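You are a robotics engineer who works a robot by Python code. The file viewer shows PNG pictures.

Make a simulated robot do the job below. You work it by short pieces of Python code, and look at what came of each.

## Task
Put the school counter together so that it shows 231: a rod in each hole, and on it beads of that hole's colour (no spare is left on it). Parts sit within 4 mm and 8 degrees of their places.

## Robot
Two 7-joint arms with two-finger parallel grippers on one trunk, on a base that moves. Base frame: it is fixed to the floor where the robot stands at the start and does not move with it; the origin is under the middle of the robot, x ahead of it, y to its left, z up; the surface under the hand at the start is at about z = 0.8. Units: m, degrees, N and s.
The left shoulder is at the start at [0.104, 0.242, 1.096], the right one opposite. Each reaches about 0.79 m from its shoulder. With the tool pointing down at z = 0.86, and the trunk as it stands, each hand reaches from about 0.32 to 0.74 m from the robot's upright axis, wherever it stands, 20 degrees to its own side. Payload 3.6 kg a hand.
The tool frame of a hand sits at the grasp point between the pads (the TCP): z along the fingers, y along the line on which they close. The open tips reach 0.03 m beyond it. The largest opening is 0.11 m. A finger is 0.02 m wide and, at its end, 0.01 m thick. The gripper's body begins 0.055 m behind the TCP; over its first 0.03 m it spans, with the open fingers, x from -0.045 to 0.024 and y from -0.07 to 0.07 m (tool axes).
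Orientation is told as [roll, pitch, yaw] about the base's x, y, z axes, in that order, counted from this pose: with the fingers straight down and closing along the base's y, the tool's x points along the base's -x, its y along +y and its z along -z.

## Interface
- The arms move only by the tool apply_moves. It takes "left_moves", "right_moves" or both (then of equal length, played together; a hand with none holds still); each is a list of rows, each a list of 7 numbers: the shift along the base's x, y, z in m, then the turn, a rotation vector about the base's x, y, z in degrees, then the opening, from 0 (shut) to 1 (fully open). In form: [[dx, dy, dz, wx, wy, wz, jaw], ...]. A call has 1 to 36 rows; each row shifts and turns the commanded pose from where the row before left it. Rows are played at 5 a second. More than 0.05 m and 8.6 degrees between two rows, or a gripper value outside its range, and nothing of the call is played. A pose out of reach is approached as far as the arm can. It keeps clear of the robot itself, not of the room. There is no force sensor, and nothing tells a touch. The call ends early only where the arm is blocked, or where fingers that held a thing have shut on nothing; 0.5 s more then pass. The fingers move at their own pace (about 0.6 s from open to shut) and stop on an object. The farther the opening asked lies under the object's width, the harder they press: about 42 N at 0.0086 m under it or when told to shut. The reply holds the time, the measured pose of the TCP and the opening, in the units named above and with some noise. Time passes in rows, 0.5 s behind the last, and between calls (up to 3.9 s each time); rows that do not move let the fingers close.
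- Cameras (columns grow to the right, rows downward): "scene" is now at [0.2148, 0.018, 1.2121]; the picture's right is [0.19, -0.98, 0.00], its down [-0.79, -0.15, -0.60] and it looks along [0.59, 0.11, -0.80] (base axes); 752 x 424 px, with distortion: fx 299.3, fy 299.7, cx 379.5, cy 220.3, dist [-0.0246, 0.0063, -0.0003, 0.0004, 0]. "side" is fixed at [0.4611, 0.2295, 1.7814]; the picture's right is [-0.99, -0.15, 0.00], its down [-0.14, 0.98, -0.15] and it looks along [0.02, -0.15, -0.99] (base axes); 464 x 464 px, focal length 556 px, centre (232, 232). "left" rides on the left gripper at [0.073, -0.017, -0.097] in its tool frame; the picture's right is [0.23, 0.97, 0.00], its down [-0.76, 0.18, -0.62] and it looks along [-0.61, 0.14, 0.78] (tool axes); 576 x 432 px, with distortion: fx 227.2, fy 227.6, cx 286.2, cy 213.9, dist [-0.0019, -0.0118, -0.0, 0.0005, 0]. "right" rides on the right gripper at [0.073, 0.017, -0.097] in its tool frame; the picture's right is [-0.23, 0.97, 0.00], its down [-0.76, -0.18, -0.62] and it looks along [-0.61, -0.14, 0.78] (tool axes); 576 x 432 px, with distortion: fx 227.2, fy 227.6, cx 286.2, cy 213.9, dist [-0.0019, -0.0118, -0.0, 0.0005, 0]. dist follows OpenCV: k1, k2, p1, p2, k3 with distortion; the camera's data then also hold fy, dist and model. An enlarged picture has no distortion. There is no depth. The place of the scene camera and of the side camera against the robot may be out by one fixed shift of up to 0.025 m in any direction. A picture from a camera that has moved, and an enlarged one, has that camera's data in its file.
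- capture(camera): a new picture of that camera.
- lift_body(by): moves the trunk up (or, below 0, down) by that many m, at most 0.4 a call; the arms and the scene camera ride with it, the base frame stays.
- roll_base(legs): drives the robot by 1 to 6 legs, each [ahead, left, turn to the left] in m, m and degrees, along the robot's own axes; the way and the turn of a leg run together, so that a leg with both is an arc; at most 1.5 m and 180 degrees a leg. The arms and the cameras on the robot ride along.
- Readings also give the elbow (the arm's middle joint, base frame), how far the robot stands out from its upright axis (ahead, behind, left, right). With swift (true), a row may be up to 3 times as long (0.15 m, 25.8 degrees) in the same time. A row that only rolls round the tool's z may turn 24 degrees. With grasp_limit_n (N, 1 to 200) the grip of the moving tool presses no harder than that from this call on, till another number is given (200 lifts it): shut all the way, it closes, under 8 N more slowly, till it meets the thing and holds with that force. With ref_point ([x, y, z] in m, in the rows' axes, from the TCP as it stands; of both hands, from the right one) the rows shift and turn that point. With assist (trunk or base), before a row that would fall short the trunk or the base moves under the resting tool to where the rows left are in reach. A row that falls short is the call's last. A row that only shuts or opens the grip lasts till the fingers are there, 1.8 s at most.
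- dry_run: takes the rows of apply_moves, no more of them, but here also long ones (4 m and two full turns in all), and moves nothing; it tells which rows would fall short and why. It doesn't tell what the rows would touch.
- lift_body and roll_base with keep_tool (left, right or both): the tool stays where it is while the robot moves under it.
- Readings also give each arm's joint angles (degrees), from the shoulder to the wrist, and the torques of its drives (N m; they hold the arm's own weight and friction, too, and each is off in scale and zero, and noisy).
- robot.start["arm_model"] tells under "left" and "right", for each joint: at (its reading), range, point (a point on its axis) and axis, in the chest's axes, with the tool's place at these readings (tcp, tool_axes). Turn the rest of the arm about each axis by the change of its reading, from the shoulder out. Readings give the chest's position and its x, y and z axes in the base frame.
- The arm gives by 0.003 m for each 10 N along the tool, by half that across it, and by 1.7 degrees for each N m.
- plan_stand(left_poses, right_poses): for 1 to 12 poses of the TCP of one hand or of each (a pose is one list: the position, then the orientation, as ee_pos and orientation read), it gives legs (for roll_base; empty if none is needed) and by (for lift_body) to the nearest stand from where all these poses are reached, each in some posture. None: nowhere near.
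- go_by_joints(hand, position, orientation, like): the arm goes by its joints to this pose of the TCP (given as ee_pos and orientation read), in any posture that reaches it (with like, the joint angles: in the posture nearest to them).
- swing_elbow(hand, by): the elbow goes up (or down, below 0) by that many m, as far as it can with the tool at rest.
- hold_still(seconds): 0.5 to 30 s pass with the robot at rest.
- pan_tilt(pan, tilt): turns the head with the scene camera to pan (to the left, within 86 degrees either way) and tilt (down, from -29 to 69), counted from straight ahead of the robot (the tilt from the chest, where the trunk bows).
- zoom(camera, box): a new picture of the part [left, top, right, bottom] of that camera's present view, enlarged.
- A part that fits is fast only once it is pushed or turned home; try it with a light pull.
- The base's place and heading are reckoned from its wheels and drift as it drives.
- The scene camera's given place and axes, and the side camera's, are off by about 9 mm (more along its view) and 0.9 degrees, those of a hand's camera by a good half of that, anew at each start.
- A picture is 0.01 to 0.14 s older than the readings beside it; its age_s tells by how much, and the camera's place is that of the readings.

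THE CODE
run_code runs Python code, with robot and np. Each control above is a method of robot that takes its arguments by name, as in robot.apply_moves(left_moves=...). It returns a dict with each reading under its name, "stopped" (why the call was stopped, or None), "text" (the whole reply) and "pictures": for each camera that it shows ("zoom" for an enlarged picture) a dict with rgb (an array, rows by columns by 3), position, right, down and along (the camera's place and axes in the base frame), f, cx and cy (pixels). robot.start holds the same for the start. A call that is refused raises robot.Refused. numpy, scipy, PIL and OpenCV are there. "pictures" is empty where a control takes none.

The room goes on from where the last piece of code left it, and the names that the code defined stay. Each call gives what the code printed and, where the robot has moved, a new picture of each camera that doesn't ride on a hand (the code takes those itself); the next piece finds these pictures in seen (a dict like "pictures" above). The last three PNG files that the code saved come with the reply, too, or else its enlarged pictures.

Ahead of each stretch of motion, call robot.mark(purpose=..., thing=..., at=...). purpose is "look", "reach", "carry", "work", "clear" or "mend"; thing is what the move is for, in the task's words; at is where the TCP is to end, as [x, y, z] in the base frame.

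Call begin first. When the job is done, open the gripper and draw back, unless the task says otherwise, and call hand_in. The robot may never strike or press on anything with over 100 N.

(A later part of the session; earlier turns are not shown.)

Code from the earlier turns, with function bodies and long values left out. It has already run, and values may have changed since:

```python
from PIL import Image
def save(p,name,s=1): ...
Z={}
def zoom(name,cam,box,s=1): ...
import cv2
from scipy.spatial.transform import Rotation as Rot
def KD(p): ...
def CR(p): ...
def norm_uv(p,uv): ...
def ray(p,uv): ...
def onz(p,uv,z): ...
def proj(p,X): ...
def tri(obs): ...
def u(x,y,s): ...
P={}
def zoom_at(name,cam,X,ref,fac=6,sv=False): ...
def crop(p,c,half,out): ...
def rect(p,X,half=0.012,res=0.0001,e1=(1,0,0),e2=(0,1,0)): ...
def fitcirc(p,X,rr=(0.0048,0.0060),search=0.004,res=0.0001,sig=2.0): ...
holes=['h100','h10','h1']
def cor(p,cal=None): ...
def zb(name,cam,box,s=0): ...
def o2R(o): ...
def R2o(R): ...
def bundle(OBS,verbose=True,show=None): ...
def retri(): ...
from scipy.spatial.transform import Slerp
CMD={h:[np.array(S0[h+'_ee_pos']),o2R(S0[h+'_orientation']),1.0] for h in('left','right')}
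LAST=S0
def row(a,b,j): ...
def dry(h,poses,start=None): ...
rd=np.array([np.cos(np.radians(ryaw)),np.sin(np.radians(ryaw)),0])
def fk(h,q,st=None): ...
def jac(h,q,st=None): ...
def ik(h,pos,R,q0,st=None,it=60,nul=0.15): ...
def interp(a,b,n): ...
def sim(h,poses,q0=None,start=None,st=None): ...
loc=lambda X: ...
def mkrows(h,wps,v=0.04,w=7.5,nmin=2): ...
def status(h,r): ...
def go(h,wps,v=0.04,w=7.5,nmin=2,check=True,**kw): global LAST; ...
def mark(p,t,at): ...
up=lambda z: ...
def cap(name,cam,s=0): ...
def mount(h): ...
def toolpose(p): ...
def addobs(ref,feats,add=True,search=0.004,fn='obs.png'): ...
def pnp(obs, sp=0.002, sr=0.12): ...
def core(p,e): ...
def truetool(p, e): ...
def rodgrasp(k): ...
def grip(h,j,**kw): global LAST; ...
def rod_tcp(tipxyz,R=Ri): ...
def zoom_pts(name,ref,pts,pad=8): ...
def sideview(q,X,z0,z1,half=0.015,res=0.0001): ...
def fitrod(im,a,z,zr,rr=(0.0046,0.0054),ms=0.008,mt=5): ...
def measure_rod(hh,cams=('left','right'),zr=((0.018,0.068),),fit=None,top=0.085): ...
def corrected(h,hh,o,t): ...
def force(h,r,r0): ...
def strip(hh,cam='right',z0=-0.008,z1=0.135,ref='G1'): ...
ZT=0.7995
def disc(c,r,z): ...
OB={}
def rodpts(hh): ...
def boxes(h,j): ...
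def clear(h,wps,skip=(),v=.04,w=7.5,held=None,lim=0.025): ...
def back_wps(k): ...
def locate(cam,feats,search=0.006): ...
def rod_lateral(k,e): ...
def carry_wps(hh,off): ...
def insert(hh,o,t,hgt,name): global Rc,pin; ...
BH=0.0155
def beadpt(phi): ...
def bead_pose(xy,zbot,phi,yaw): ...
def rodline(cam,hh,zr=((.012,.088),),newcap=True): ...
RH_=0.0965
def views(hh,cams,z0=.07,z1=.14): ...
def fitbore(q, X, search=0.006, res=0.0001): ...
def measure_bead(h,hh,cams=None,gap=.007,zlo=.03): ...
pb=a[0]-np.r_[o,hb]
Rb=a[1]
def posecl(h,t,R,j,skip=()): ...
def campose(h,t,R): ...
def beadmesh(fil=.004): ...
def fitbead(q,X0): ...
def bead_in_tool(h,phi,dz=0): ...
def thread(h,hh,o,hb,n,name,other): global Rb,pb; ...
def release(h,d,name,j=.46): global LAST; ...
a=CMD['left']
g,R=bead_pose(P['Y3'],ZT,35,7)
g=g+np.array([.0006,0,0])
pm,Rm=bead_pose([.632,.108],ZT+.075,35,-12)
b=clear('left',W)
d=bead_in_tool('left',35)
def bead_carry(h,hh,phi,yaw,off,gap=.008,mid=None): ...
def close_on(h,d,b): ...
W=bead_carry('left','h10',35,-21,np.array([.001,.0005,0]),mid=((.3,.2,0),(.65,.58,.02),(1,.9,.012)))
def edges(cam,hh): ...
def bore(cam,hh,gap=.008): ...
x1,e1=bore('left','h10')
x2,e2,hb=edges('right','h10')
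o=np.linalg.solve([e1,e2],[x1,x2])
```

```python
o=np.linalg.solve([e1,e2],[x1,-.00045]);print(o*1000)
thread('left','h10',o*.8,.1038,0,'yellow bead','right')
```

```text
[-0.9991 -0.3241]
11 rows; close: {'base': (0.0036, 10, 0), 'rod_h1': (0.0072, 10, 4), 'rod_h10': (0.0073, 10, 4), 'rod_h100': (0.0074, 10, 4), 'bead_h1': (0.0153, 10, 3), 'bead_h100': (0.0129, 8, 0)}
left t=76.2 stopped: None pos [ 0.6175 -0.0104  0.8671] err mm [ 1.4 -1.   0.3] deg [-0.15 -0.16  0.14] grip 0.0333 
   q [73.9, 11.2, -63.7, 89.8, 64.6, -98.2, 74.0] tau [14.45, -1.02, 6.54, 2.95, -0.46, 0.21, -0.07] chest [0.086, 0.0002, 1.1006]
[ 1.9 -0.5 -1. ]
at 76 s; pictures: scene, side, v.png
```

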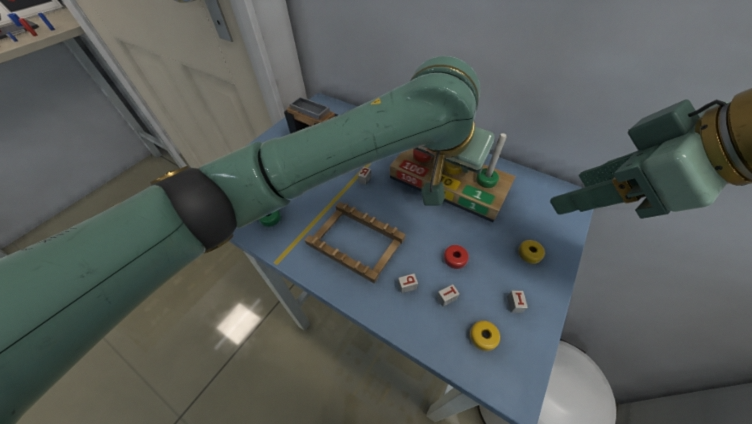

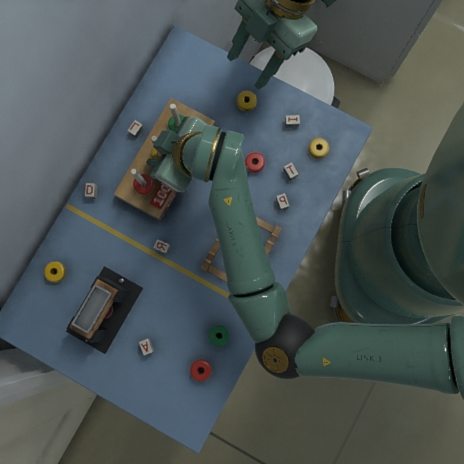

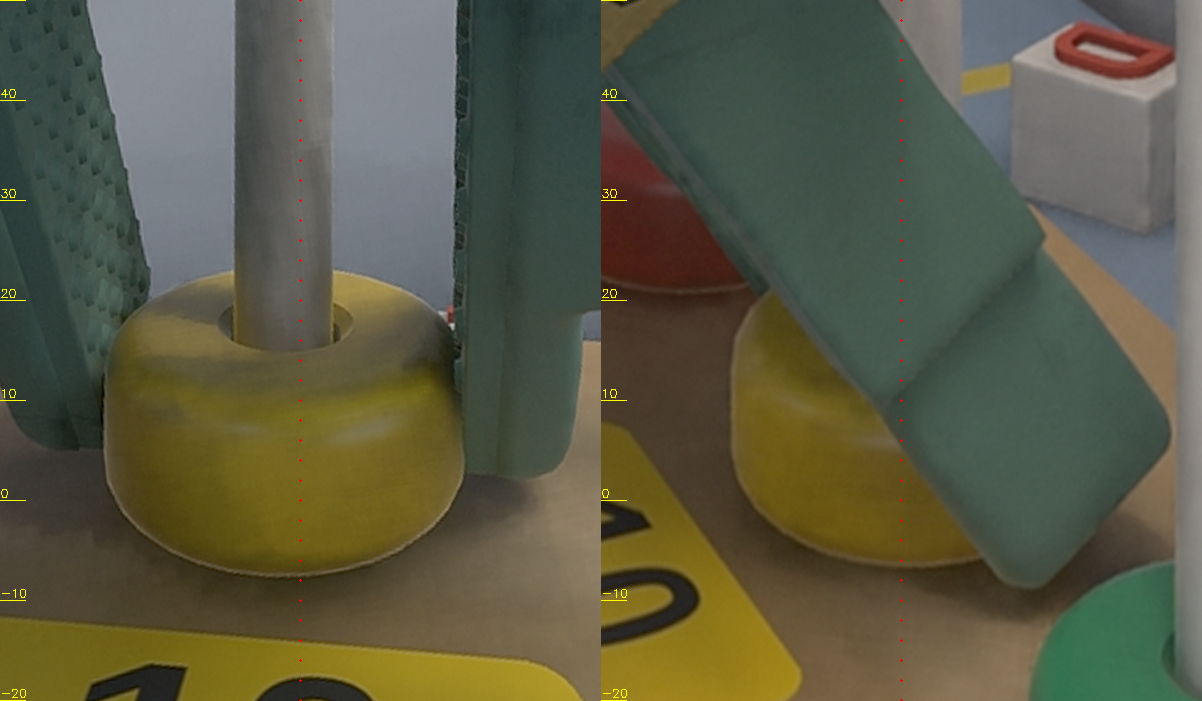

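```python
release('left',np.zeros(3),'yellow bead',j=.41)
OB['bead_h10']=disc(P['h10'],.018,P['h10'][2]+BH)
a=CMD['left'];pk=np.array([.565,.235,.975]);Rk=o2R([0,-35,-78])
print([(proj(campose('left',pk,Rk),P[hh]+up(z))[0]*2).round() for hh in('h100','h10') for z in(.03,.122)])
W=[(a[0]-a[1][:,2]*.05,a[1],.41,.022),(a[0]-a[1][:,2]*.10+[0,.01,0],a[1],.45),(pk,Rk,.8)];b=clear('left',W,lim=.05)
assert min(v[0] for k,v in b.items() if k not in('table','base','bead_h10'))>.004
mark('clear','yellow bead',pk);go('left',W)
def beadpt(phi):
    f=np.radians(phi);fw=0.0025 if phi>25 else 0.005;uv=0.0052
    return np.array([.01-fw*np.cos(f)-uv*np.sin(f),0,.03+fw*np.sin(f)-uv*np.cos(f)])
for phi in(15,20):
    print('== phi',phi,beadpt(phi))
    for hh,n,yws in(('h10',1,(-15,-10)),('h100',1,(-15,-10)),('h10',2,(-10,))):
        for yw in yws: print(hh,n,yw,posecl('right',*bead_pose(P[hh],P[hh][2]+n*.016,phi,yw),.41))
    for bd,yw,hh in(('Y2',20,'h10'),('R1',5,'h100'),('Y1',25,'h10'),('Y1',40,'h10')):
        g,R=bead_pose(P[bd],ZT,phi,yw);print(bd,yw,posecl('right',g,R,.5,skip=(bd,)))
        ps=[(g,R),bead_pose(P[hh],P[hh][2]+.11,phi,-15),bead_pose(P[hh],P[hh][2]+.016,phi,-15)];sim('right',ps);dry('right',ps)
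cap('cur','left',2);
```

```text
left t=76.8 stopped: None pos [ 0.617  -0.0093  0.8675] err mm [0.9 0.1 0.7] deg [-0.15 -0.16  0.14] grip 0.0446 
   q [74.0, 11.3, -63.6, 89.8, 64.7, -98.2, 73.8] tau [14.83, -0.81, 6.44, 3.1, -0.36, 0.1, -0.02] chest [0.086, 0.0002, 1.1006]
[array([589., 368.]), array([573., 487.]), array([538., 383.]), array([521., 489.])]
18 rows; close: {'base': (0.0047, 0, 0), 'rod_h1': (0.0084, 0, 4), 'rod_h10': (0.0085, 0, 4), 'rod_h100': (0.0086, 0, 4), 'bead_h1': (0.0091, 1, 1), 'bead_h100': (0.0076, 0, 0), 'bead_h10': (0.0036, 0, 1), 'table': (0.038, 0, 0)}
left t=81.1 stopped: None pos [0.5667 0.2348 0.9744] err mm [ 1.7 -0.2 -0.6] deg [-0.31  0.02 -0.16] grip 0.089 
   q [72.1, 46.1, -35.8, 94.1, 130.5, -114.4, -1.2] tau [12.81, 4.29, 6.78, 2.32, 0.25, 0.54, -0.03] chest [0.0857, 0.0004, 1.1014]
== phi 15 [0.0038 0.     0.0263]
h10 1 -15 {'base': (18.4, 0), 'rod_h1': (8.6, 4), 'rod_h10': (10.3, 4), 'rod_h100': (12.0, 4), 'bead_h1': (8.8, 1), 'bead_h100': (10.0, 0), 'bead_h10': (6.0, 1)}
h10 1 -10 {'base': (18.3, 0), 'rod_h1': (7.3, 4), 'rod_h10': (10.3, 4), 'rod_h100': (13.3, 4), 'bead_h1': (9.1, 1), 'bead_h100': (10.2, 0), 'bead_h10': (6.1, 0)}
h100 1 -15 {'base': (18.3, 0), 'rod_h10': (8.6, 4), 'rod_h100': (10.3, 4), 'bead_h100': (6.0, 1), 'bead_h10': (8.8, 1)}
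h100 1 -10 {'base': (18.1, 0), 'rod_h10': (7.3, 4), 'rod_h100': (10.3, 4), 'bead_h100': (6.1, 0), 'bead_h10': (9.2, 1)}
h10 2 -10 {'rod_h1': (13.6, 3), 'rod_h10': (17.7, 0), 'rod_h100': (13.7, 2), 'bead_h1': (20.9, 1), 'bead_h100': (22.8, 0), 'bead_h10': (19.8, 0)}
Y2 20 {}
   [ 110.   40. -113.  119. -130.   75. -137.] err 0.000 margin 25 (path 10) elbow [ 0.36 -0.42  1.11]
   [ 119.    4. -103.   67. -116.   98. -133.] err 0.000 margin 27 (path 27) elbow [ 0.41 -0.24  1.17]
   [ 109.    5. -105.   69. -121.   90. -126.] err 0.000 margin 28 (path 28) elbow [ 0.42 -0.24  1.12]
every row is in reach
R1 5 {}
   [ 109.   17. -111.  114. -133.   84. -108.] err 0.000 margin 30 (path 16) elbow [ 0.41 -0.31  1.12]
   [ 117.  -10. -104.   44. -114.   99. -142.] err 0.000 margin 13 (path 13) elbow [ 0.4  -0.16  1.16]
   [ 107.  -10. -105.   46. -118.   90. -134.] err 0.000 margin 13 (path 13) elbow [ 0.41 -0.16  1.11]
every row is in reach
Y1 25 {'cubeI': (17.8, 1)}
   [ 107.   26. -112.  140. -147.   90. -112.] err 0.000 margin 4 (path 4) elbow [ 0.4  -0.36  1.1 ]
   [ 119.    4. -103.   67. -116.   98. -133.] err 0.000 margin 27 (path 17) elbow [ 0.41 -0.24  1.17]
   [ 109.    5. -105.   69. -121.   90. -126.] err 0.000 margin 28 (path 28) elbow [ 0.42 -0.24  1.12]
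every row is in reach
Y1 40 {'cubeI': (14.6, 3)}
   [ 108.   29. -114.  140. -143.   82. -126.] err 0.000 margin 4 (path 4) elbow [ 0.39 -0.37  1.11]
   [ 119.    4. -103.   67. -116.   98. -133.] err 0.000 margin 27 (path 16) elbow [ 0.41 -0.24  1.17]
   [ 109.    5. -105.   69. -121.   90. -126.] err 0.000 margin 28 (path 28) elbow [ 0.42 -0.24  1.12]
every row is in reach
== phi 20 [0.0035 0.     0.0268]
h10 1 -15 {'base': (18.4, 0), 'rod_h1': (10.1, 4), 'rod_h10': (12.3, 4), 'rod_h100': (14.4, 2), 'bead_h1': (8.8, 1), 'bead_h100': (10.2, 0), 'bead_h10': (6.0, 1)}
h10 1 -10 {'base': (18.3, 0), 'rod_h1': (8.4, 4), 'rod_h10': (12.3, 4), 'rod_h100': (14.3, 2), 'bead_h1': (9.1, 1), 'bead_h100': (10.7, 0), 'bead_h10': (6.1, 0)}
h100 1 -15 {'base': (18.3, 0), 'rod_h10': (10.1, 4), 'rod_h100': (12.3, 4), 'bead_h100': (6.0, 1), 'bead_h10': (8.8, 1)}
h100 1 -10 {'base': (18.1, 0), 'rod_h10': (8.4, 4), 'rod_h100': (12.3, 4), 'bead_h100': (6.1, 0), 'bead_h10': (9.2, 1)}
h10 2 -10 {'rod_h1': (13.6, 3), 'rod_h10': (17.7, 0), 'rod_h100': (14.3, 2), 'bead_h1': (20.9, 1), 'bead_h100': (23.1, 0), 'bead_h10': (19.8, 0)}
Y2 20 {}
   [ 108.   42. -113.  123. -138.   74. -132.] err 0.000 margin 21 (path 11) elbow [ 0.35 -0.43  1.11]
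   [ 120.    5. -104.   73. -120.   96. -127.] err 0.000 margin 28 (path 28) elbow [ 0.41 -0.24  1.18]
   [ 110.    5. -107.   74. -125.   88. -119.] err 0.000 margin 28 (path 28) elbow [ 0.42 -0.24  1.12]
every row is in reach
R1 5 {}
   [ 109.   17. -112.  117. -141.   86. -103.] err 0.000 margin 23 (path 15) elbow [ 0.41 -0.31  1.11]
   [ 118.   -8. -105.   52. -117.   96. -134.] err 0.000 margin 15 (path 15) elbow [ 0.4  -0.17  1.16]
   [ 108.   -8. -107.   53. -122.   88. -127.] err 0.000 margin 15 (path 15) elbow [ 0.41 -0.17  1.11]
every row is in reach
Y1 25 {'cubeI': (18.3, 1)}
   [ 104.   27. -113.  143. -156.   94. -110.] err 0.000 margin 1 (path 1) elbow [ 0.39 -0.36  1.09]
   [ 120.    5. -104.   73. -120.   96. -127.] err 0.000 margin 28 (path 13) elbow [ 0.41 -0.24  1.18]
   [ 110.    5. -107.   74. -125.   88. -119.] err 0.000 margin 28 (path 28) elbow [ 0.42 -0.24  1.12]
every row is in reach
Y1 40 {'cubeI': (16.1, 3)}
   [ 105.   32. -113.  143. -153.   84. -125.] err 0.000 margin 1 (path 1) elbow [ 0.38 -0.38  1.09]
   [ 120.    5. -104.   73. -120.   96. -127.] err 0.000 margin 28 (path 12) elbow [ 0.41 -0.24  1.18]
   [ 110.    5. -107.   74. -125.   88. -119.] err 0.000 margin 28 (path 28) elbow [ 0.42 -0.24  1.12]
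every row is in reach
at 81 s; pictures: scene, side, cur.png
```

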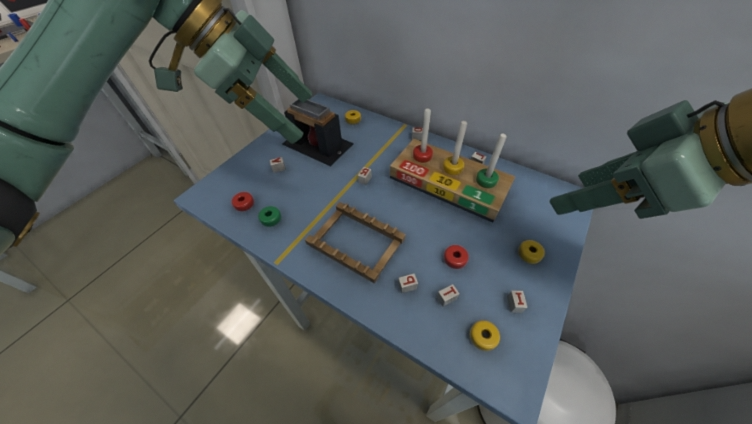

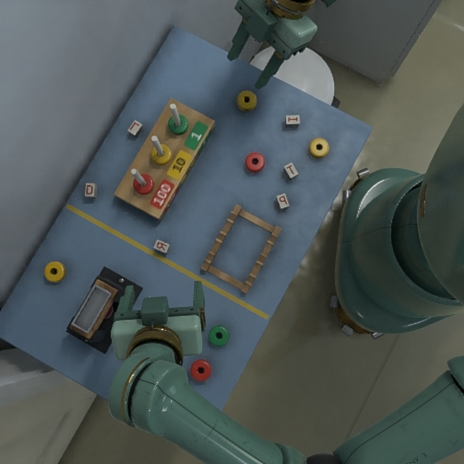

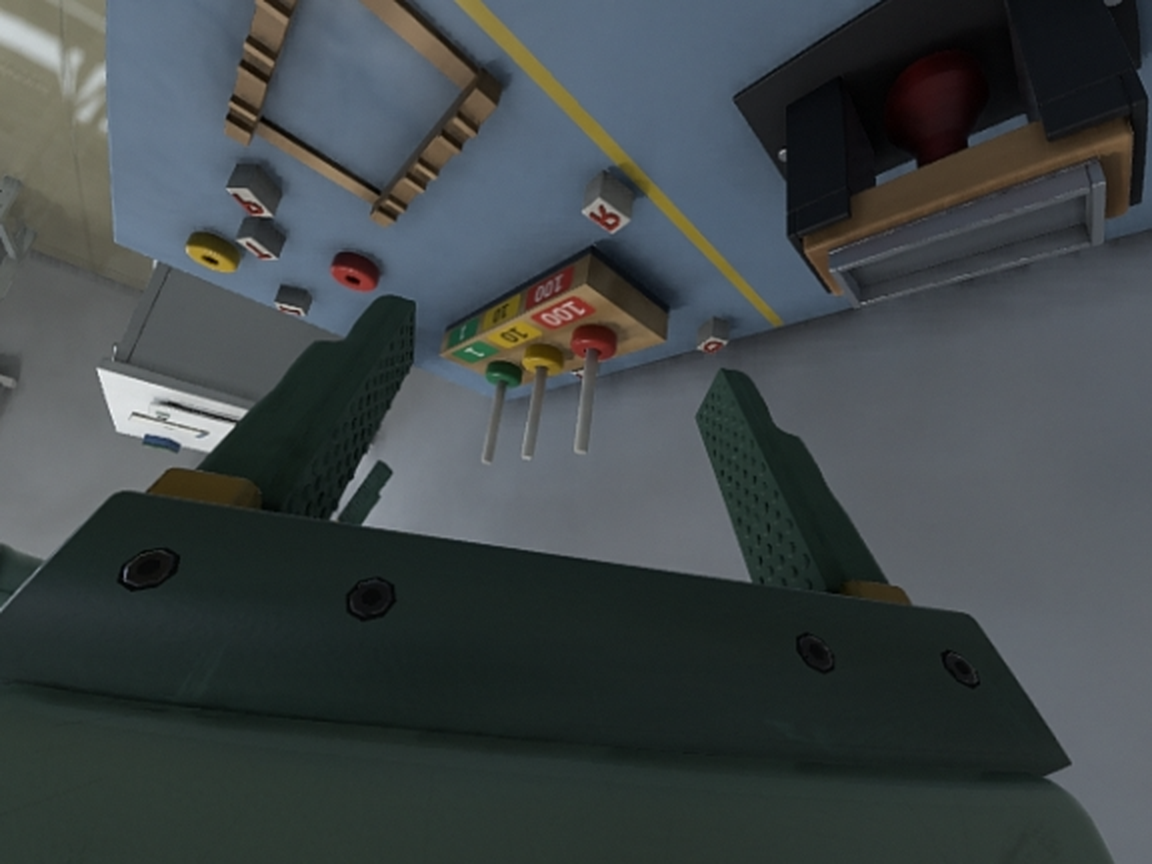

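```python
RL_={(c,hh):rodline(c,hh,zr=((.065,.088),)) for c in('side',) for hh in holes}
e,t,R=locate('right',['Y2']);OFFR=CMD['right'][0]-t;OFFR[2]=max(OFFR[2],-.001)
g,R=bead_pose(P['Y2'],ZT,20,15);g=g+OFFR
W=[(g+up(.025),R,.49),(g,R,.49,.012)];b=clear('right',W);assert min(v[0] for k,v in b.items() if k!='table')>.004
mark('reach','yellow bead',g);go('right',W);d=bead_in_tool('right',20)
```

```text
side h100 rod: foot -0.15 top -2.56 lean -1.44 r 5.00
side h10 rod: foot -0.36 top -0.56 lean -0.12 r 5.04
side h1 rod: foot -0.04 top -0.54 lean -0.30 r 5.00
pnp right [ 1.04 -0.6  -0.36] [0.01 0.01 0.01] res [ 0. -0.]
true [ 0.4851 -0.1506  0.9622] [  0.27 -32.04  49.97] cmd-true mm [ 0.7 -0.5  0.6]
11 rows; close: {'Y2': (0.0085, 10, 0), 'table': (0.0032, 10, 0)}
right t=83.6 stopped: None pos [ 0.4868 -0.1454  0.8354] err mm [-0.5  0.2  1.1] deg [-0.4  -0.32 -0.07] grip 0.0536 
   q [111.6, 40.4, -115.9, 122.9, -138.2, 74.4, -124.9] tau [12.08, -0.75, 5.99, 0.47, -0.39, -0.14, 0.1] chest [0.0857, 0.0004, 1.1014]
bead in tool [ 3.9  0.1 27.5] world diff [-0.1  0.1 -0.7]
at 84 s; pictures: scene, side, loc.png, b.png
```

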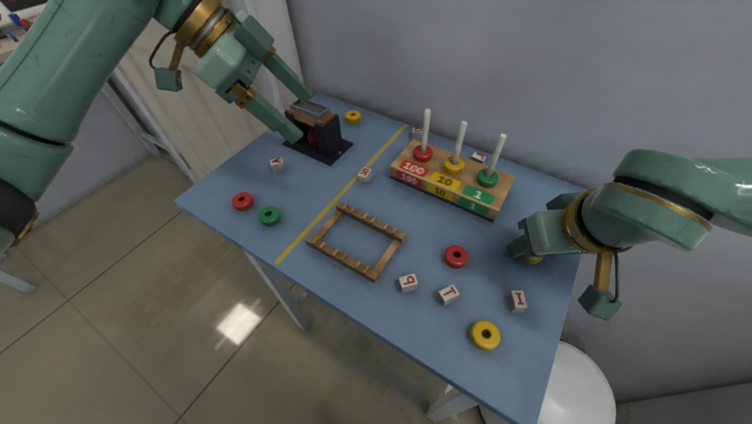

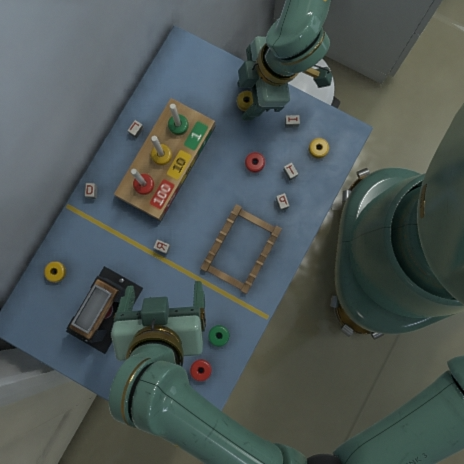

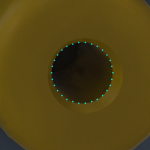

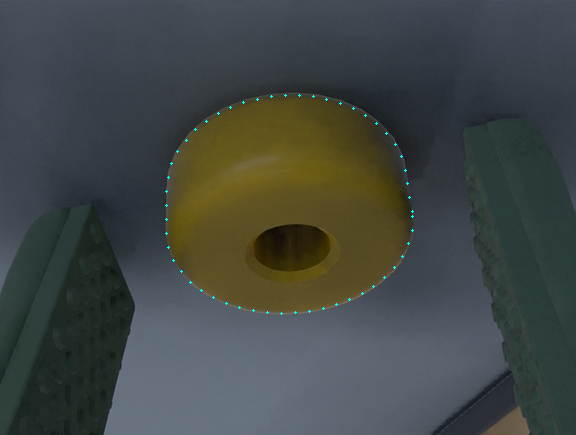

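```python
r=grip('right',0);assert 0.03<r['right_grip_width']<0.038;del OB['Y2']
W=bead_carry('right','h10',20,-13,np.array([0,.0005,0]),mid=((.5,.35,0),(.85,.7,.018),(1,.92,.01)))
mark('carry','yellow bead',W[-1][0]-up(.088));go('right',W)
def bore(cam,hh,gap=.008,zr=(.045,.078)):
    cap('cur',cam);X=P[hh]+up(RH_+gap+BH);q=cor(zoom_at('tmpb',cam,X,cor(Z['cur'])));C,s,v=fitbore(q,X,search=.008)
    L=rodline(cam,hh,zr=(zr,),newcap=False);x=(C-P[hh])@L['e1']-(L['x']+L['t']*.096);print(cam,'bore - rod top: %.2f mm along'%(x*1000),L['e1'][:2],'score %.2f'%s)
    w=cv2.resize(L['v'],(int(401*len(v)/1251),len(v)),interpolation=cv2.INTER_AREA);Image.fromarray(np.hstack([v,w])).save('m.png');return x,L['e1'][:2]
views('h10',['right','left']);x1,e1=bore('right','h10');x2,e2,hb=edges('left','h10');o=np.linalg.solve([e1,e2],[x1,x2]);print(o*1000)
```

```text
right t=84.5 stopped: None pos [ 0.4866 -0.1456  0.8356] err mm [-0.7 -0.   1.3] deg [-0.43 -0.22 -0.07] grip 0.0351 
   q [111.6, 40.4, -115.9, 122.9, -138.1, 74.4, -125.0] tau [11.82, -0.2, 5.94, 0.73, -0.41, -0.13, 0.09] chest [0.0857, 0.0003, 1.1014]
bead clearances {'rod_h1': 0.0239, 'rod_h10': 0.0082}
9 rows; close: {'rod_h1': (0.0246, 6, 1), 'rod_h10': (0.0174, 8, 1), 'table': (0.0092, 0, 0)}
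right t=86.8 stopped: None pos [ 0.6179 -0.0134  0.9725] err mm [-1.4 -0.9  1.1] deg [-0.02 -0.1  -0.1 ] grip 0.0351 
   q [121.2, 5.8, -106.1, 74.2, -116.9, 93.0, -126.7] tau [15.45, 0.72, 5.55, -2.33, -0.32, -0.2, 0.04] chest [0.0857, 0.0005, 1.1014]
right h10 rod: foot -0.00 top -0.00 lean 0.00 r 5.00
right bore - rod top: 1.45 mm along [-0.3773 -0.9261] score 0.58
left h10 rod: foot -1.67 top -1.25 lean 0.25 r 4.76
left bead - rod top 1.49 along [-0.9653 -0.2611] r 17.64 bottom ~104.7
[-1.2631 -1.0474]
at 87 s; pictures: scene, side, v.png, m.png
```

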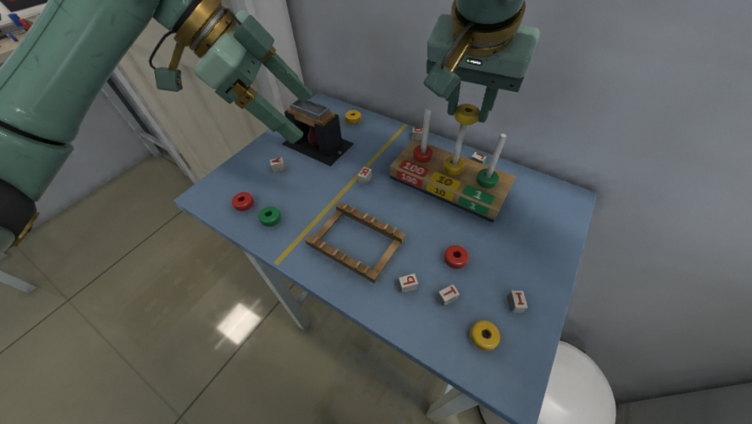

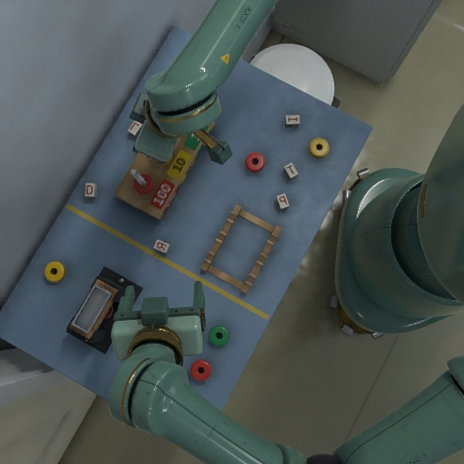

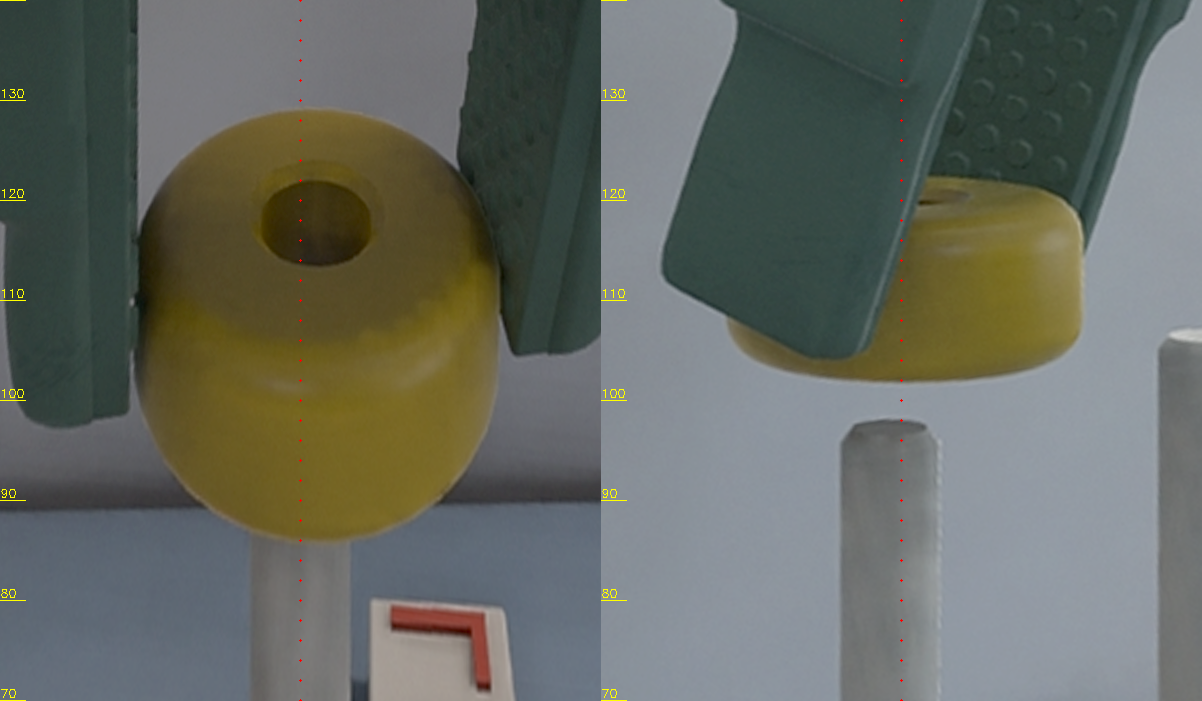

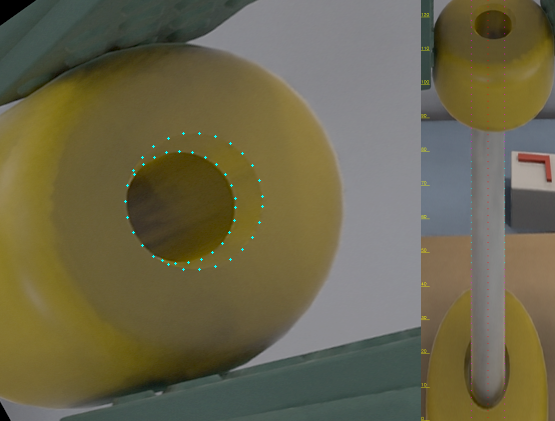

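```python
thread('right','h10',o,.1037,1,'yellow bead','left')
```

```text
10 rows; close: {'base': (0.0197, 9, 0), 'rod_h1': (0.0104, 9, 4), 'rod_h10': (0.0105, 9, 1), 'rod_h100': (0.0162, 9, 4), 'bead_h1': (0.0162, 9, 1), 'bead_h100': (0.0141, 9, 0), 'bead_h10': (0.0045, 9, 1)}
right t=89.1 stopped: None pos [ 0.6202 -0.0123  0.8856] err mm [-0.4 -0.9  1.4] deg [-0.11 -0.08 -0.13] grip 0.0351 
   q [112.2, 4.7, -109.4, 73.6, -121.4, 85.2, -120.1] tau [16.08, 0.52, 5.62, -1.56, -0.42, -0.17, 0.1] chest [0.0857, 0.0006, 1.1014]
[ 0.9 -0.2 -1. ]
at 89 s; pictures: scene, side, v.png
```

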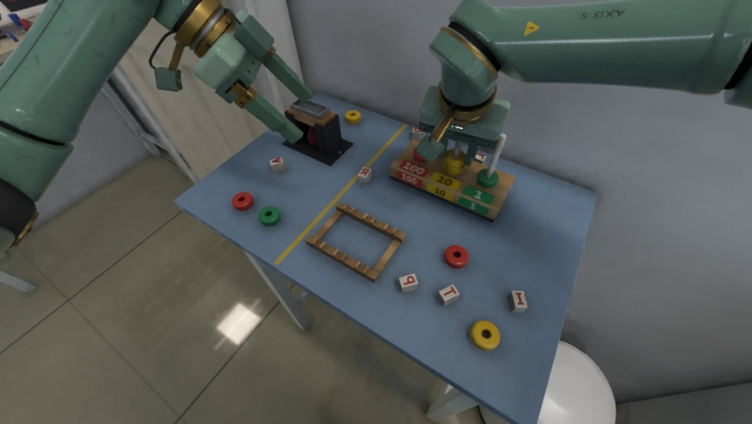

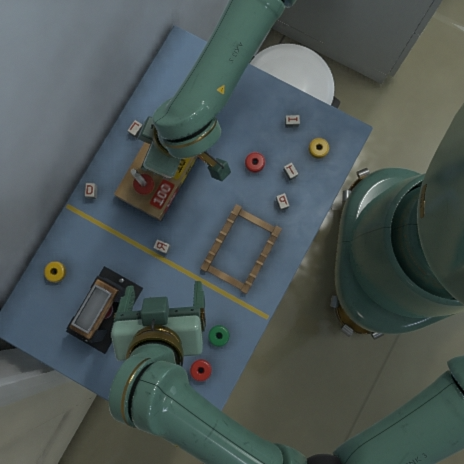

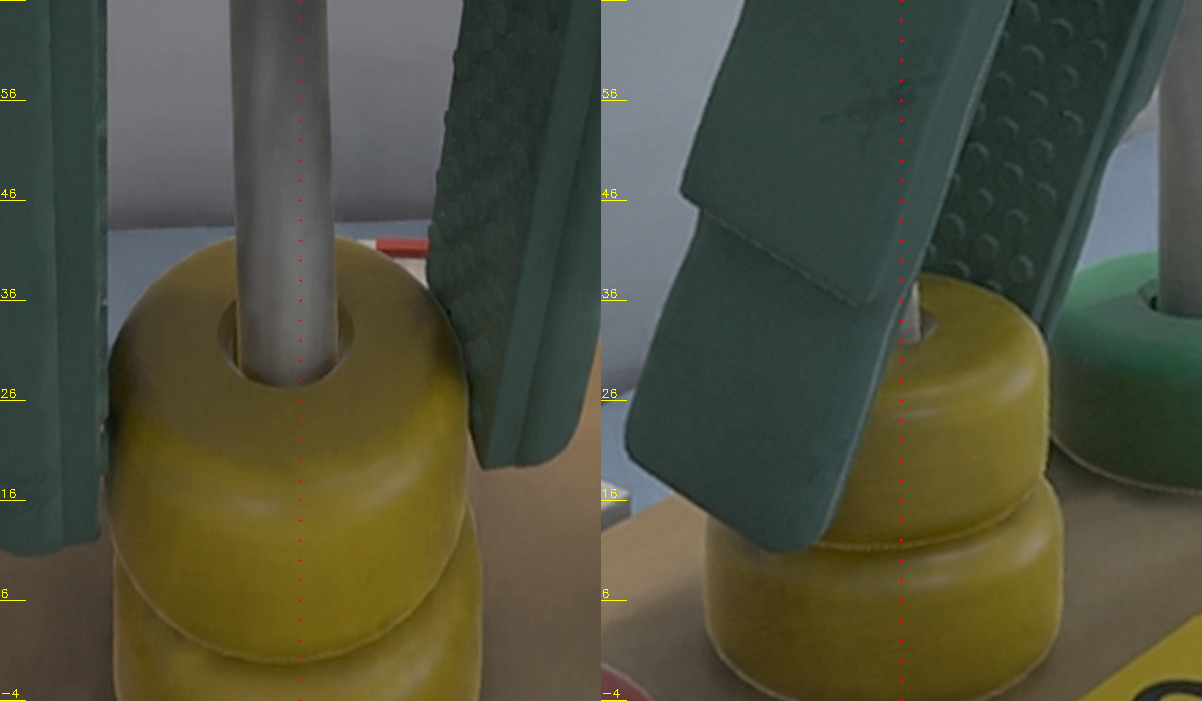

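```python
release('right',np.array([-.0007,-.0005,-.0007]),'yellow bead',j=.42)
OB['bead_h10']=np.vstack([disc(P['h10'],.018,P['h10'][2]+z) for z in(.016,.024,.032)])
a=CMD['right'];g,R=bead_pose(P['R1'],ZT,20,0);g=g+np.array([.0005,0,0])
W=[(a[0]-a[1][:,2]*.035-rd*.02,a[1],.42,.022),(g+up(.035)+rd*.008,R,.49),(g,R,.49,.014)];b=clear('right',W);assert min(v[0] for k,v in b.items() if k not in('table','bead_h10'))>.004
mark('reach','red bead',g);go('right',W);d=bead_in_tool('right',20)
```

```text
right t=90.1 stopped: None pos [ 0.6215 -0.012   0.8845] err mm [ 1.6 -0.1  1. ] deg [-0.02 -0.1  -0.1 ] grip 0.0459 
   q [112.2, 5.0, -109.5, 74.0, -121.6, 85.1, -119.9] tau [16.35, 0.57, 5.79, -1.87, -0.34, -0.07, 0.04] chest [0.0858, 0.0005, 1.1014]
11 rows; close: {'R1': (0.007, 8, 0), 'base': (0.0218, 0, 0), 'rod_h1': (0.0131, 0, 4), 'rod_h10': (0.0124, 1, 1), 'rod_h100': (0.0109, 0, 2), 'bead_h1': (0.0116, 0, 1), 'bead_h100': (0.0112, 0, 0), 'bead_h10': (0.0017, 0, 1), 'table': (0.0025, 10, 0)}
right t=92.8 stopped: None pos [ 0.4572 -0.0312  0.8348] err mm [-0.1 -0.6  1.1] deg [-0.19 -0.    0.03] grip 0.052 
   q [112.4, 14.7, -114.6, 116.6, -137.5, 84.7, -96.5] tau [13.13, 0.53, 5.8, 0.14, -0.41, -0.01, 0.09] chest [0.0858, 0.0005, 1.101]
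bead in tool [ 4.   0.5 26.6] world diff [-0.5  0.5  0.1]
at 93 s; pictures: scene, side, b.png
```

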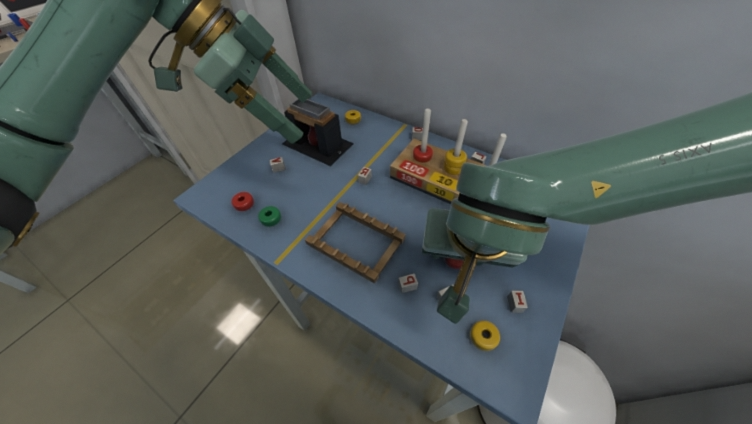

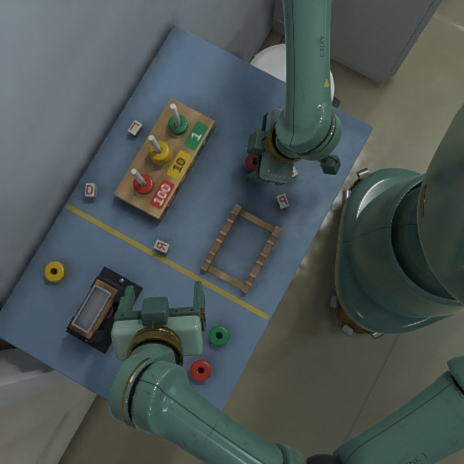

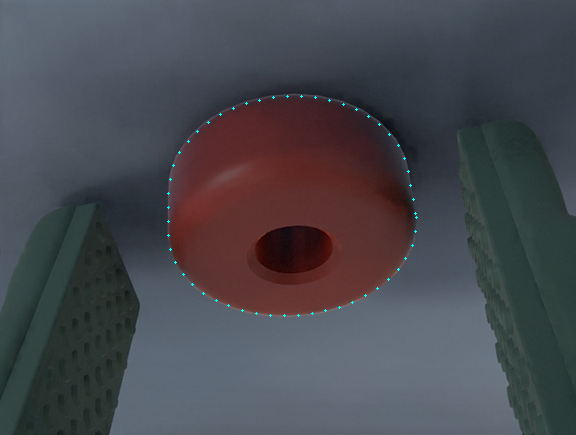

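```python
r=grip('right',0);assert 0.03<r['right_grip_width']<0.038;del OB['R1']
W=bead_carry('right','h100',20,-13,np.array([.002,.0015,0]),mid=((.5,.4,0),(.85,.72,.016),(1,.92,.01)))
mark('carry','red bead',W[-1][0]-up(.088));go('right',W)
views('h100',['right','left']);x1,e1=bore('right','h100');x2,e2,hb=edges('left','h100');o=np.linalg.solve([e1,e2],[x1,x2]);print(o*1000)
```

```text
right t=93.5 stopped: None pos [ 0.4574 -0.0313  0.835 ] err mm [ 0.1 -0.7  1.3] deg [-0.19  0.1   0.03] grip 0.0347 
   q [112.4, 14.8, -114.6, 116.5, -137.3, 84.7, -96.6] tau [13.1, -0.23, 5.57, -0.07, -0.23, 0.13, 0.02] chest [0.0858, 0.0004, 1.1011]
bead clearances {'rod_h100': 0.0082}
10 rows; close: {'rod_h100': (0.016, 9, 1), 'table': (0.008, 0, 0)}
right t=95.8 stopped: None pos [0.6432 0.0448 0.9735] err mm [0.2 0.3 2.1] deg [ 0.09 -0.02  0.43] grip 0.0347 
   q [119.5, -8.3, -107.6, 52.7, -112.6, 93.1, -134.8] tau [15.96, 1.94, 4.46, -2.23, -0.41, -0.18, 0.11] chest [0.0863, 0.0006, 1.0989]
right h100 rod: foot -0.07 top -2.26 lean -1.31 r 5.00
right bore - rod top: 0.41 mm along [-0.4019 -0.9157] score 0.62
left h100 rod: foot -0.91 top -2.58 lean -1.00 r 5.00
left bead - rod top -0.82 along [-0.9301 -0.3674] r 18.68 bottom ~105.3
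[ 1.2756 -1.0096]
at 96 s; pictures: scene, side, v.png, m.png
```

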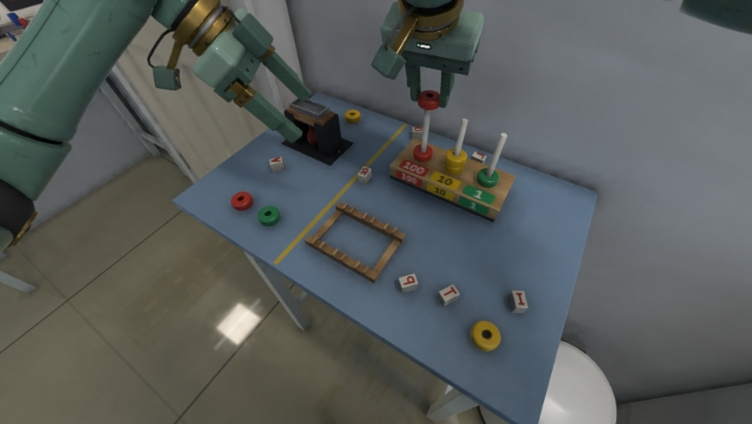

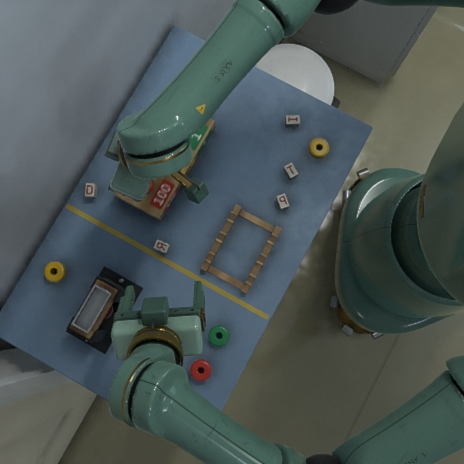

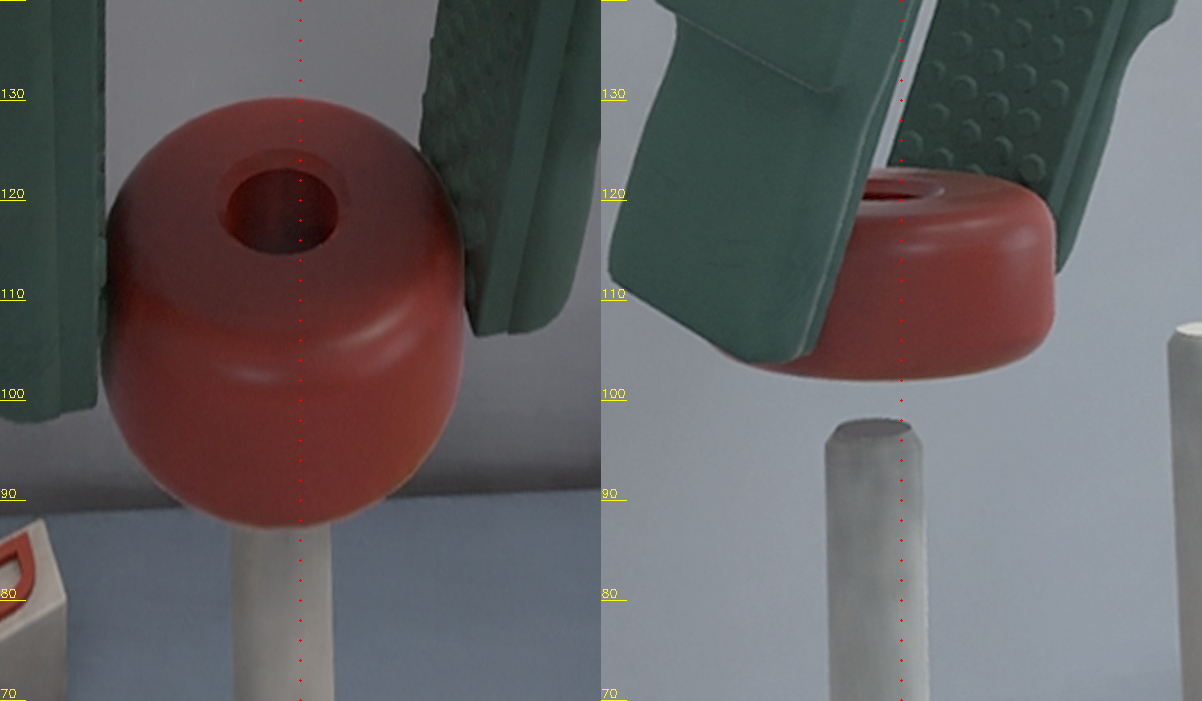

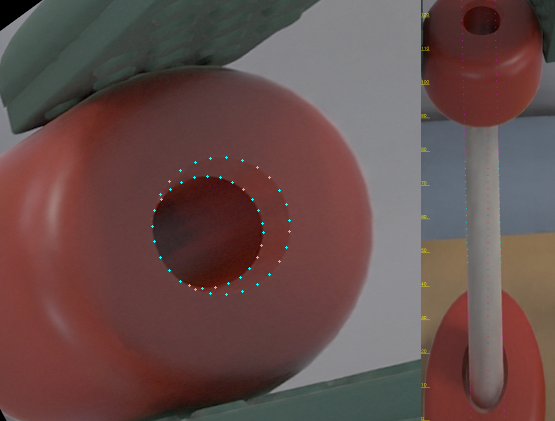

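```python
def thread(h,hh,o,foot,hb,n,name,other):
    r0=LAST;a=CMD[h];pt=a[0]-np.r_[o,hb];pf=a[0]+np.r_[foot,-hb];Rb=a[1];zb_=n*.016
    W=[(pt+up(.0990),Rb,0,.003),(pt+up(.093),Rb,0,.004),(pt+up(.080),Rb,0,.010),(pf+up(zb_+.012),Rb,0,.018),(pf+up(zb_),Rb,0,.007)]
    b=clear(h,W,held=.31);assert min(v[0] for k,v in b.items() if k not in('base','bead_'+hh))>.003
    mark('carry',name,W[-1][0]);r=go(h,W);print(force(h,r,r0));views(hh,[h,other],zb_-.02,zb_+.05)
foot=np.linalg.solve([e1,e2],[.0018,.0014]);print(foot)
thread('right','h100',np.zeros(2),foot,.1043,1,'red bead','left')
```

```text
[-0.0009 -0.0016]
10 rows; close: {'base': (0.0185, 9, 1), 'rod_h10': (0.0092, 9, 4), 'rod_h100': (0.0104, 4, 1), 'bead_h100': (0.0035, 9, 1), 'bead_h10': (0.0125, 9, 3)}
right t=98.3 stopped: None pos [0.6411 0.0435 0.8849] err mm [-1.1  0.5  1.8] deg [ 0.09 -0.02  0.53] grip 0.0347 
   q [110.7, -7.9, -110.5, 54.8, -116.3, 84.9, -127.1] tau [16.95, 1.18, 4.75, -1.99, -0.44, -0.12, 0.09] chest [0.0863, 0.0005, 1.0989]
[ 1.  -0.2 -1.9]
at 98 s; pictures: scene, side, v.png
```

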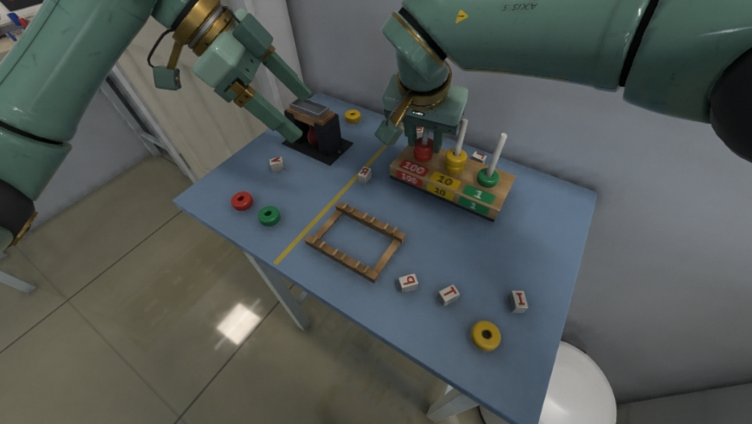

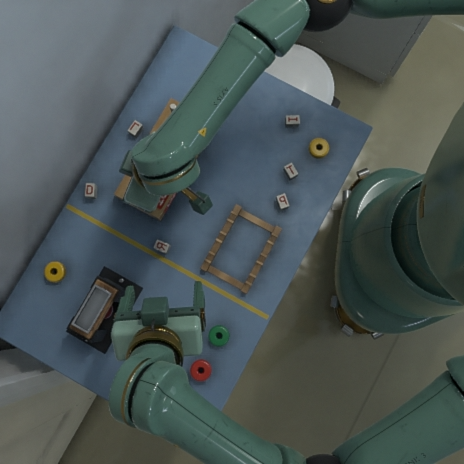

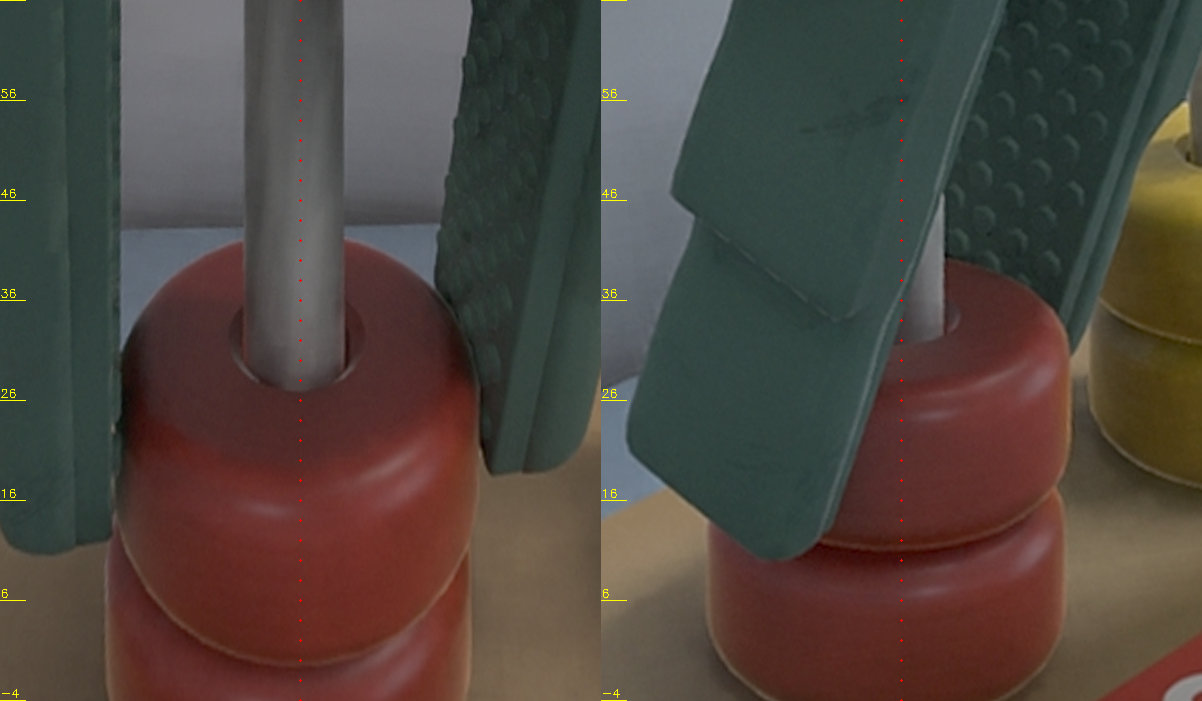

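```python
release('right',np.zeros(3),'red bead',j=.42)
OB['bead_h100']=np.vstack([disc(P['h100'],.018,P['h100'][2]+z) for z in(.016,.024,.032)])
a=CMD['right'];g,R=bead_pose(P['Y1'],ZT,12,15);g=g+np.array([.0003,.0003,.0003])
W=[(a[0]-a[1][:,2]*.035-rd*.025,a[1],.42,.022),(g+up(.05)+np.array([.012,.004,0]),R,.49),(g,R,.49,.016)];b=clear('right',W);assert min(v[0] for k,v in b.items() if k not in('table','bead_h100'))>.004
mark('reach','yellow bead',g);go('right',W);d=bead_in_tool('right',12)
```

```text
right t=98.8 stopped: None pos [0.64   0.0435 0.8856] err mm [-2.2  0.5  2.5] deg [-0.07  0.12 -0.03] grip 0.046 
   q [110.8, -8.0, -110.5, 54.8, -116.3, 85.2, -126.7] tau [16.74, 1.12, 4.73, -2.07, -0.33, -0.11, 0.04] chest [0.0863, 0.0005, 1.0989]
16 rows; close: {'cubeI': (0.0179, 14, 1), 'Y1': (0.0087, 14, 1), 'base': (0.0206, 0, 0), 'rod_h10': (0.0119, 0, 4), 'rod_h100': (0.0129, 1, 1), 'bead_h100': (0.0024, 1, 1), 'bead_h10': (0.0084, 0, 1), 'table': (0.0029, 15, 0)}
right t=102.5 stopped: None pos [ 0.3508 -0.0726  0.8364] err mm [-0.5 -1.   2.6] deg [-0.03  0.1   0.  ] grip 0.0548 
   q [113.6, 22.1, -116.1, 137.7, -137.3, 84.2, -99.4] tau [10.27, -0.07, 4.43, 1.08, -0.25, 0.02, 0.11] chest [0.0875, 0.0003, 1.1009]
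bead in tool [ 4.4 -0.3 27.9] world diff [ 0.1 -0.2 -2. ]
at 102 s; pictures: scene, side, b.png
```

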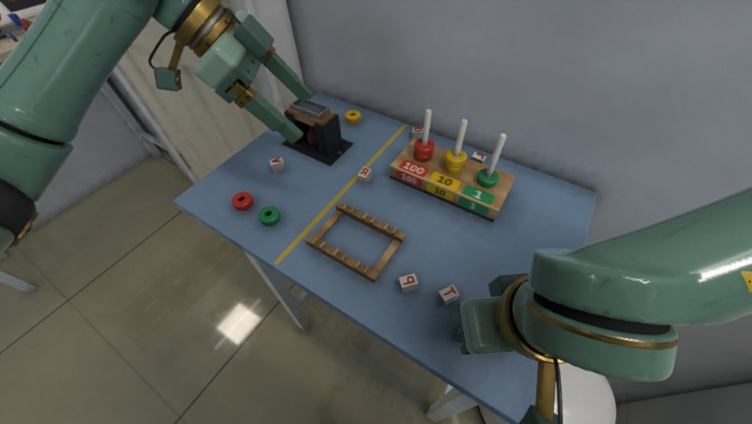

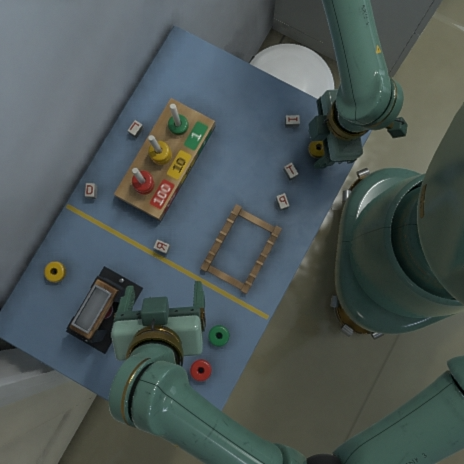

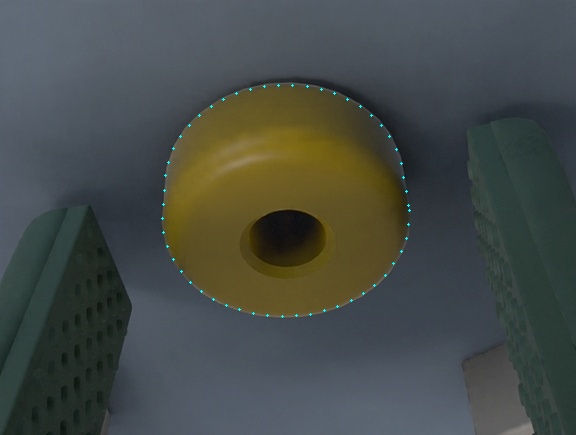

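```python
Ls=rodline('side','h10',zr=((.075,.092),));Ll=rodline('left','h10',zr=((.05,.09),));Lc=rodline('scene','h10',zr=((.05,.09),))
close_on('right',d,'Y1')
W=bead_carry('right','h10',12,-13,np.array([.0022,.002,0]),mid=((.5,.45,0),(.85,.78,.016),(1,.94,.01)))
mark('carry','yellow bead',W[-1][0]-up(.072));go('right',W)
views('h10',['right','left']);x1,e1=bore('right','h10',zr=(.058,.078));x2,e2,hb=edges('left','h10');o=np.linalg.solve([e1,e2],[x1,x2]);print(o*1000)
```

```text
side h10 rod: foot -0.25 top -4.00 lean -2.24 r 5.04
left h10 rod: foot -1.44 top -5.43 lean -2.38 r 4.92
scene h10 rod: foot -0.01 top -0.43 lean -0.25 r 5.00
right t=103.0 stopped: None pos [ 0.3511 -0.072   0.8355] err mm [-0.3 -0.2  3.3] deg [-0.03  0.1   0.  ] grip 0.0438 
   q [113.4, 22.0, -116.3, 137.6, -137.4, 84.1, -99.3] tau [10.32, 0.36, 4.78, 0.59, -0.21, 0.0, 0.01] chest [0.0876, 0.0003, 1.1009]
right t=104.1 stopped: None pos [ 0.3506 -0.0717  0.835 ] err mm [-0.8  0.1  2.8] deg [-0.04 -0.22 -0.12] grip 0.0346 
   q [113.4, 21.9, -116.4, 137.7, -137.9, 84.2, -98.9] tau [10.52, 0.53, 4.72, 1.11, -0.28, 0.02, 0.07] chest [0.0875, 0.0003, 1.1009]
bead clearances {'rod_h10': 0.0083}
12 rows; close: {'cubeI': (0.0236, 0, 1), 'rod_h10': (0.0156, 11, 1), 'table': (0.0067, 0, 0)}
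right t=107.1 stopped: None pos [ 0.6269 -0.0108  0.9739] err mm [1.1 1.2 2.7] deg [-0.35 -0.23  0.34] grip 0.0346 
   q [121.5, 2.3, -108.6, 63.1, -106.1, 94.5, -137.6] tau [16.84, 1.85, 5.32, -2.36, -0.24, 0.01, 0.09] chest [0.0877, 0.0004, 1.1009]
right h10 rod: foot -0.43 top -2.02 lean -0.95 r 4.88
right bore - rod top: -1.45 mm along [-0.4462 -0.8949] score 0.60
left h10 rod: foot -1.86 top -5.63 lean -2.25 r 4.76
left bead - rod top 0.75 along [-0.9654 -0.2609] r 17.40 bottom ~105.6
[-1.4093  2.3264]
at 107 s; pictures: scene, side, v.png, m.png
```

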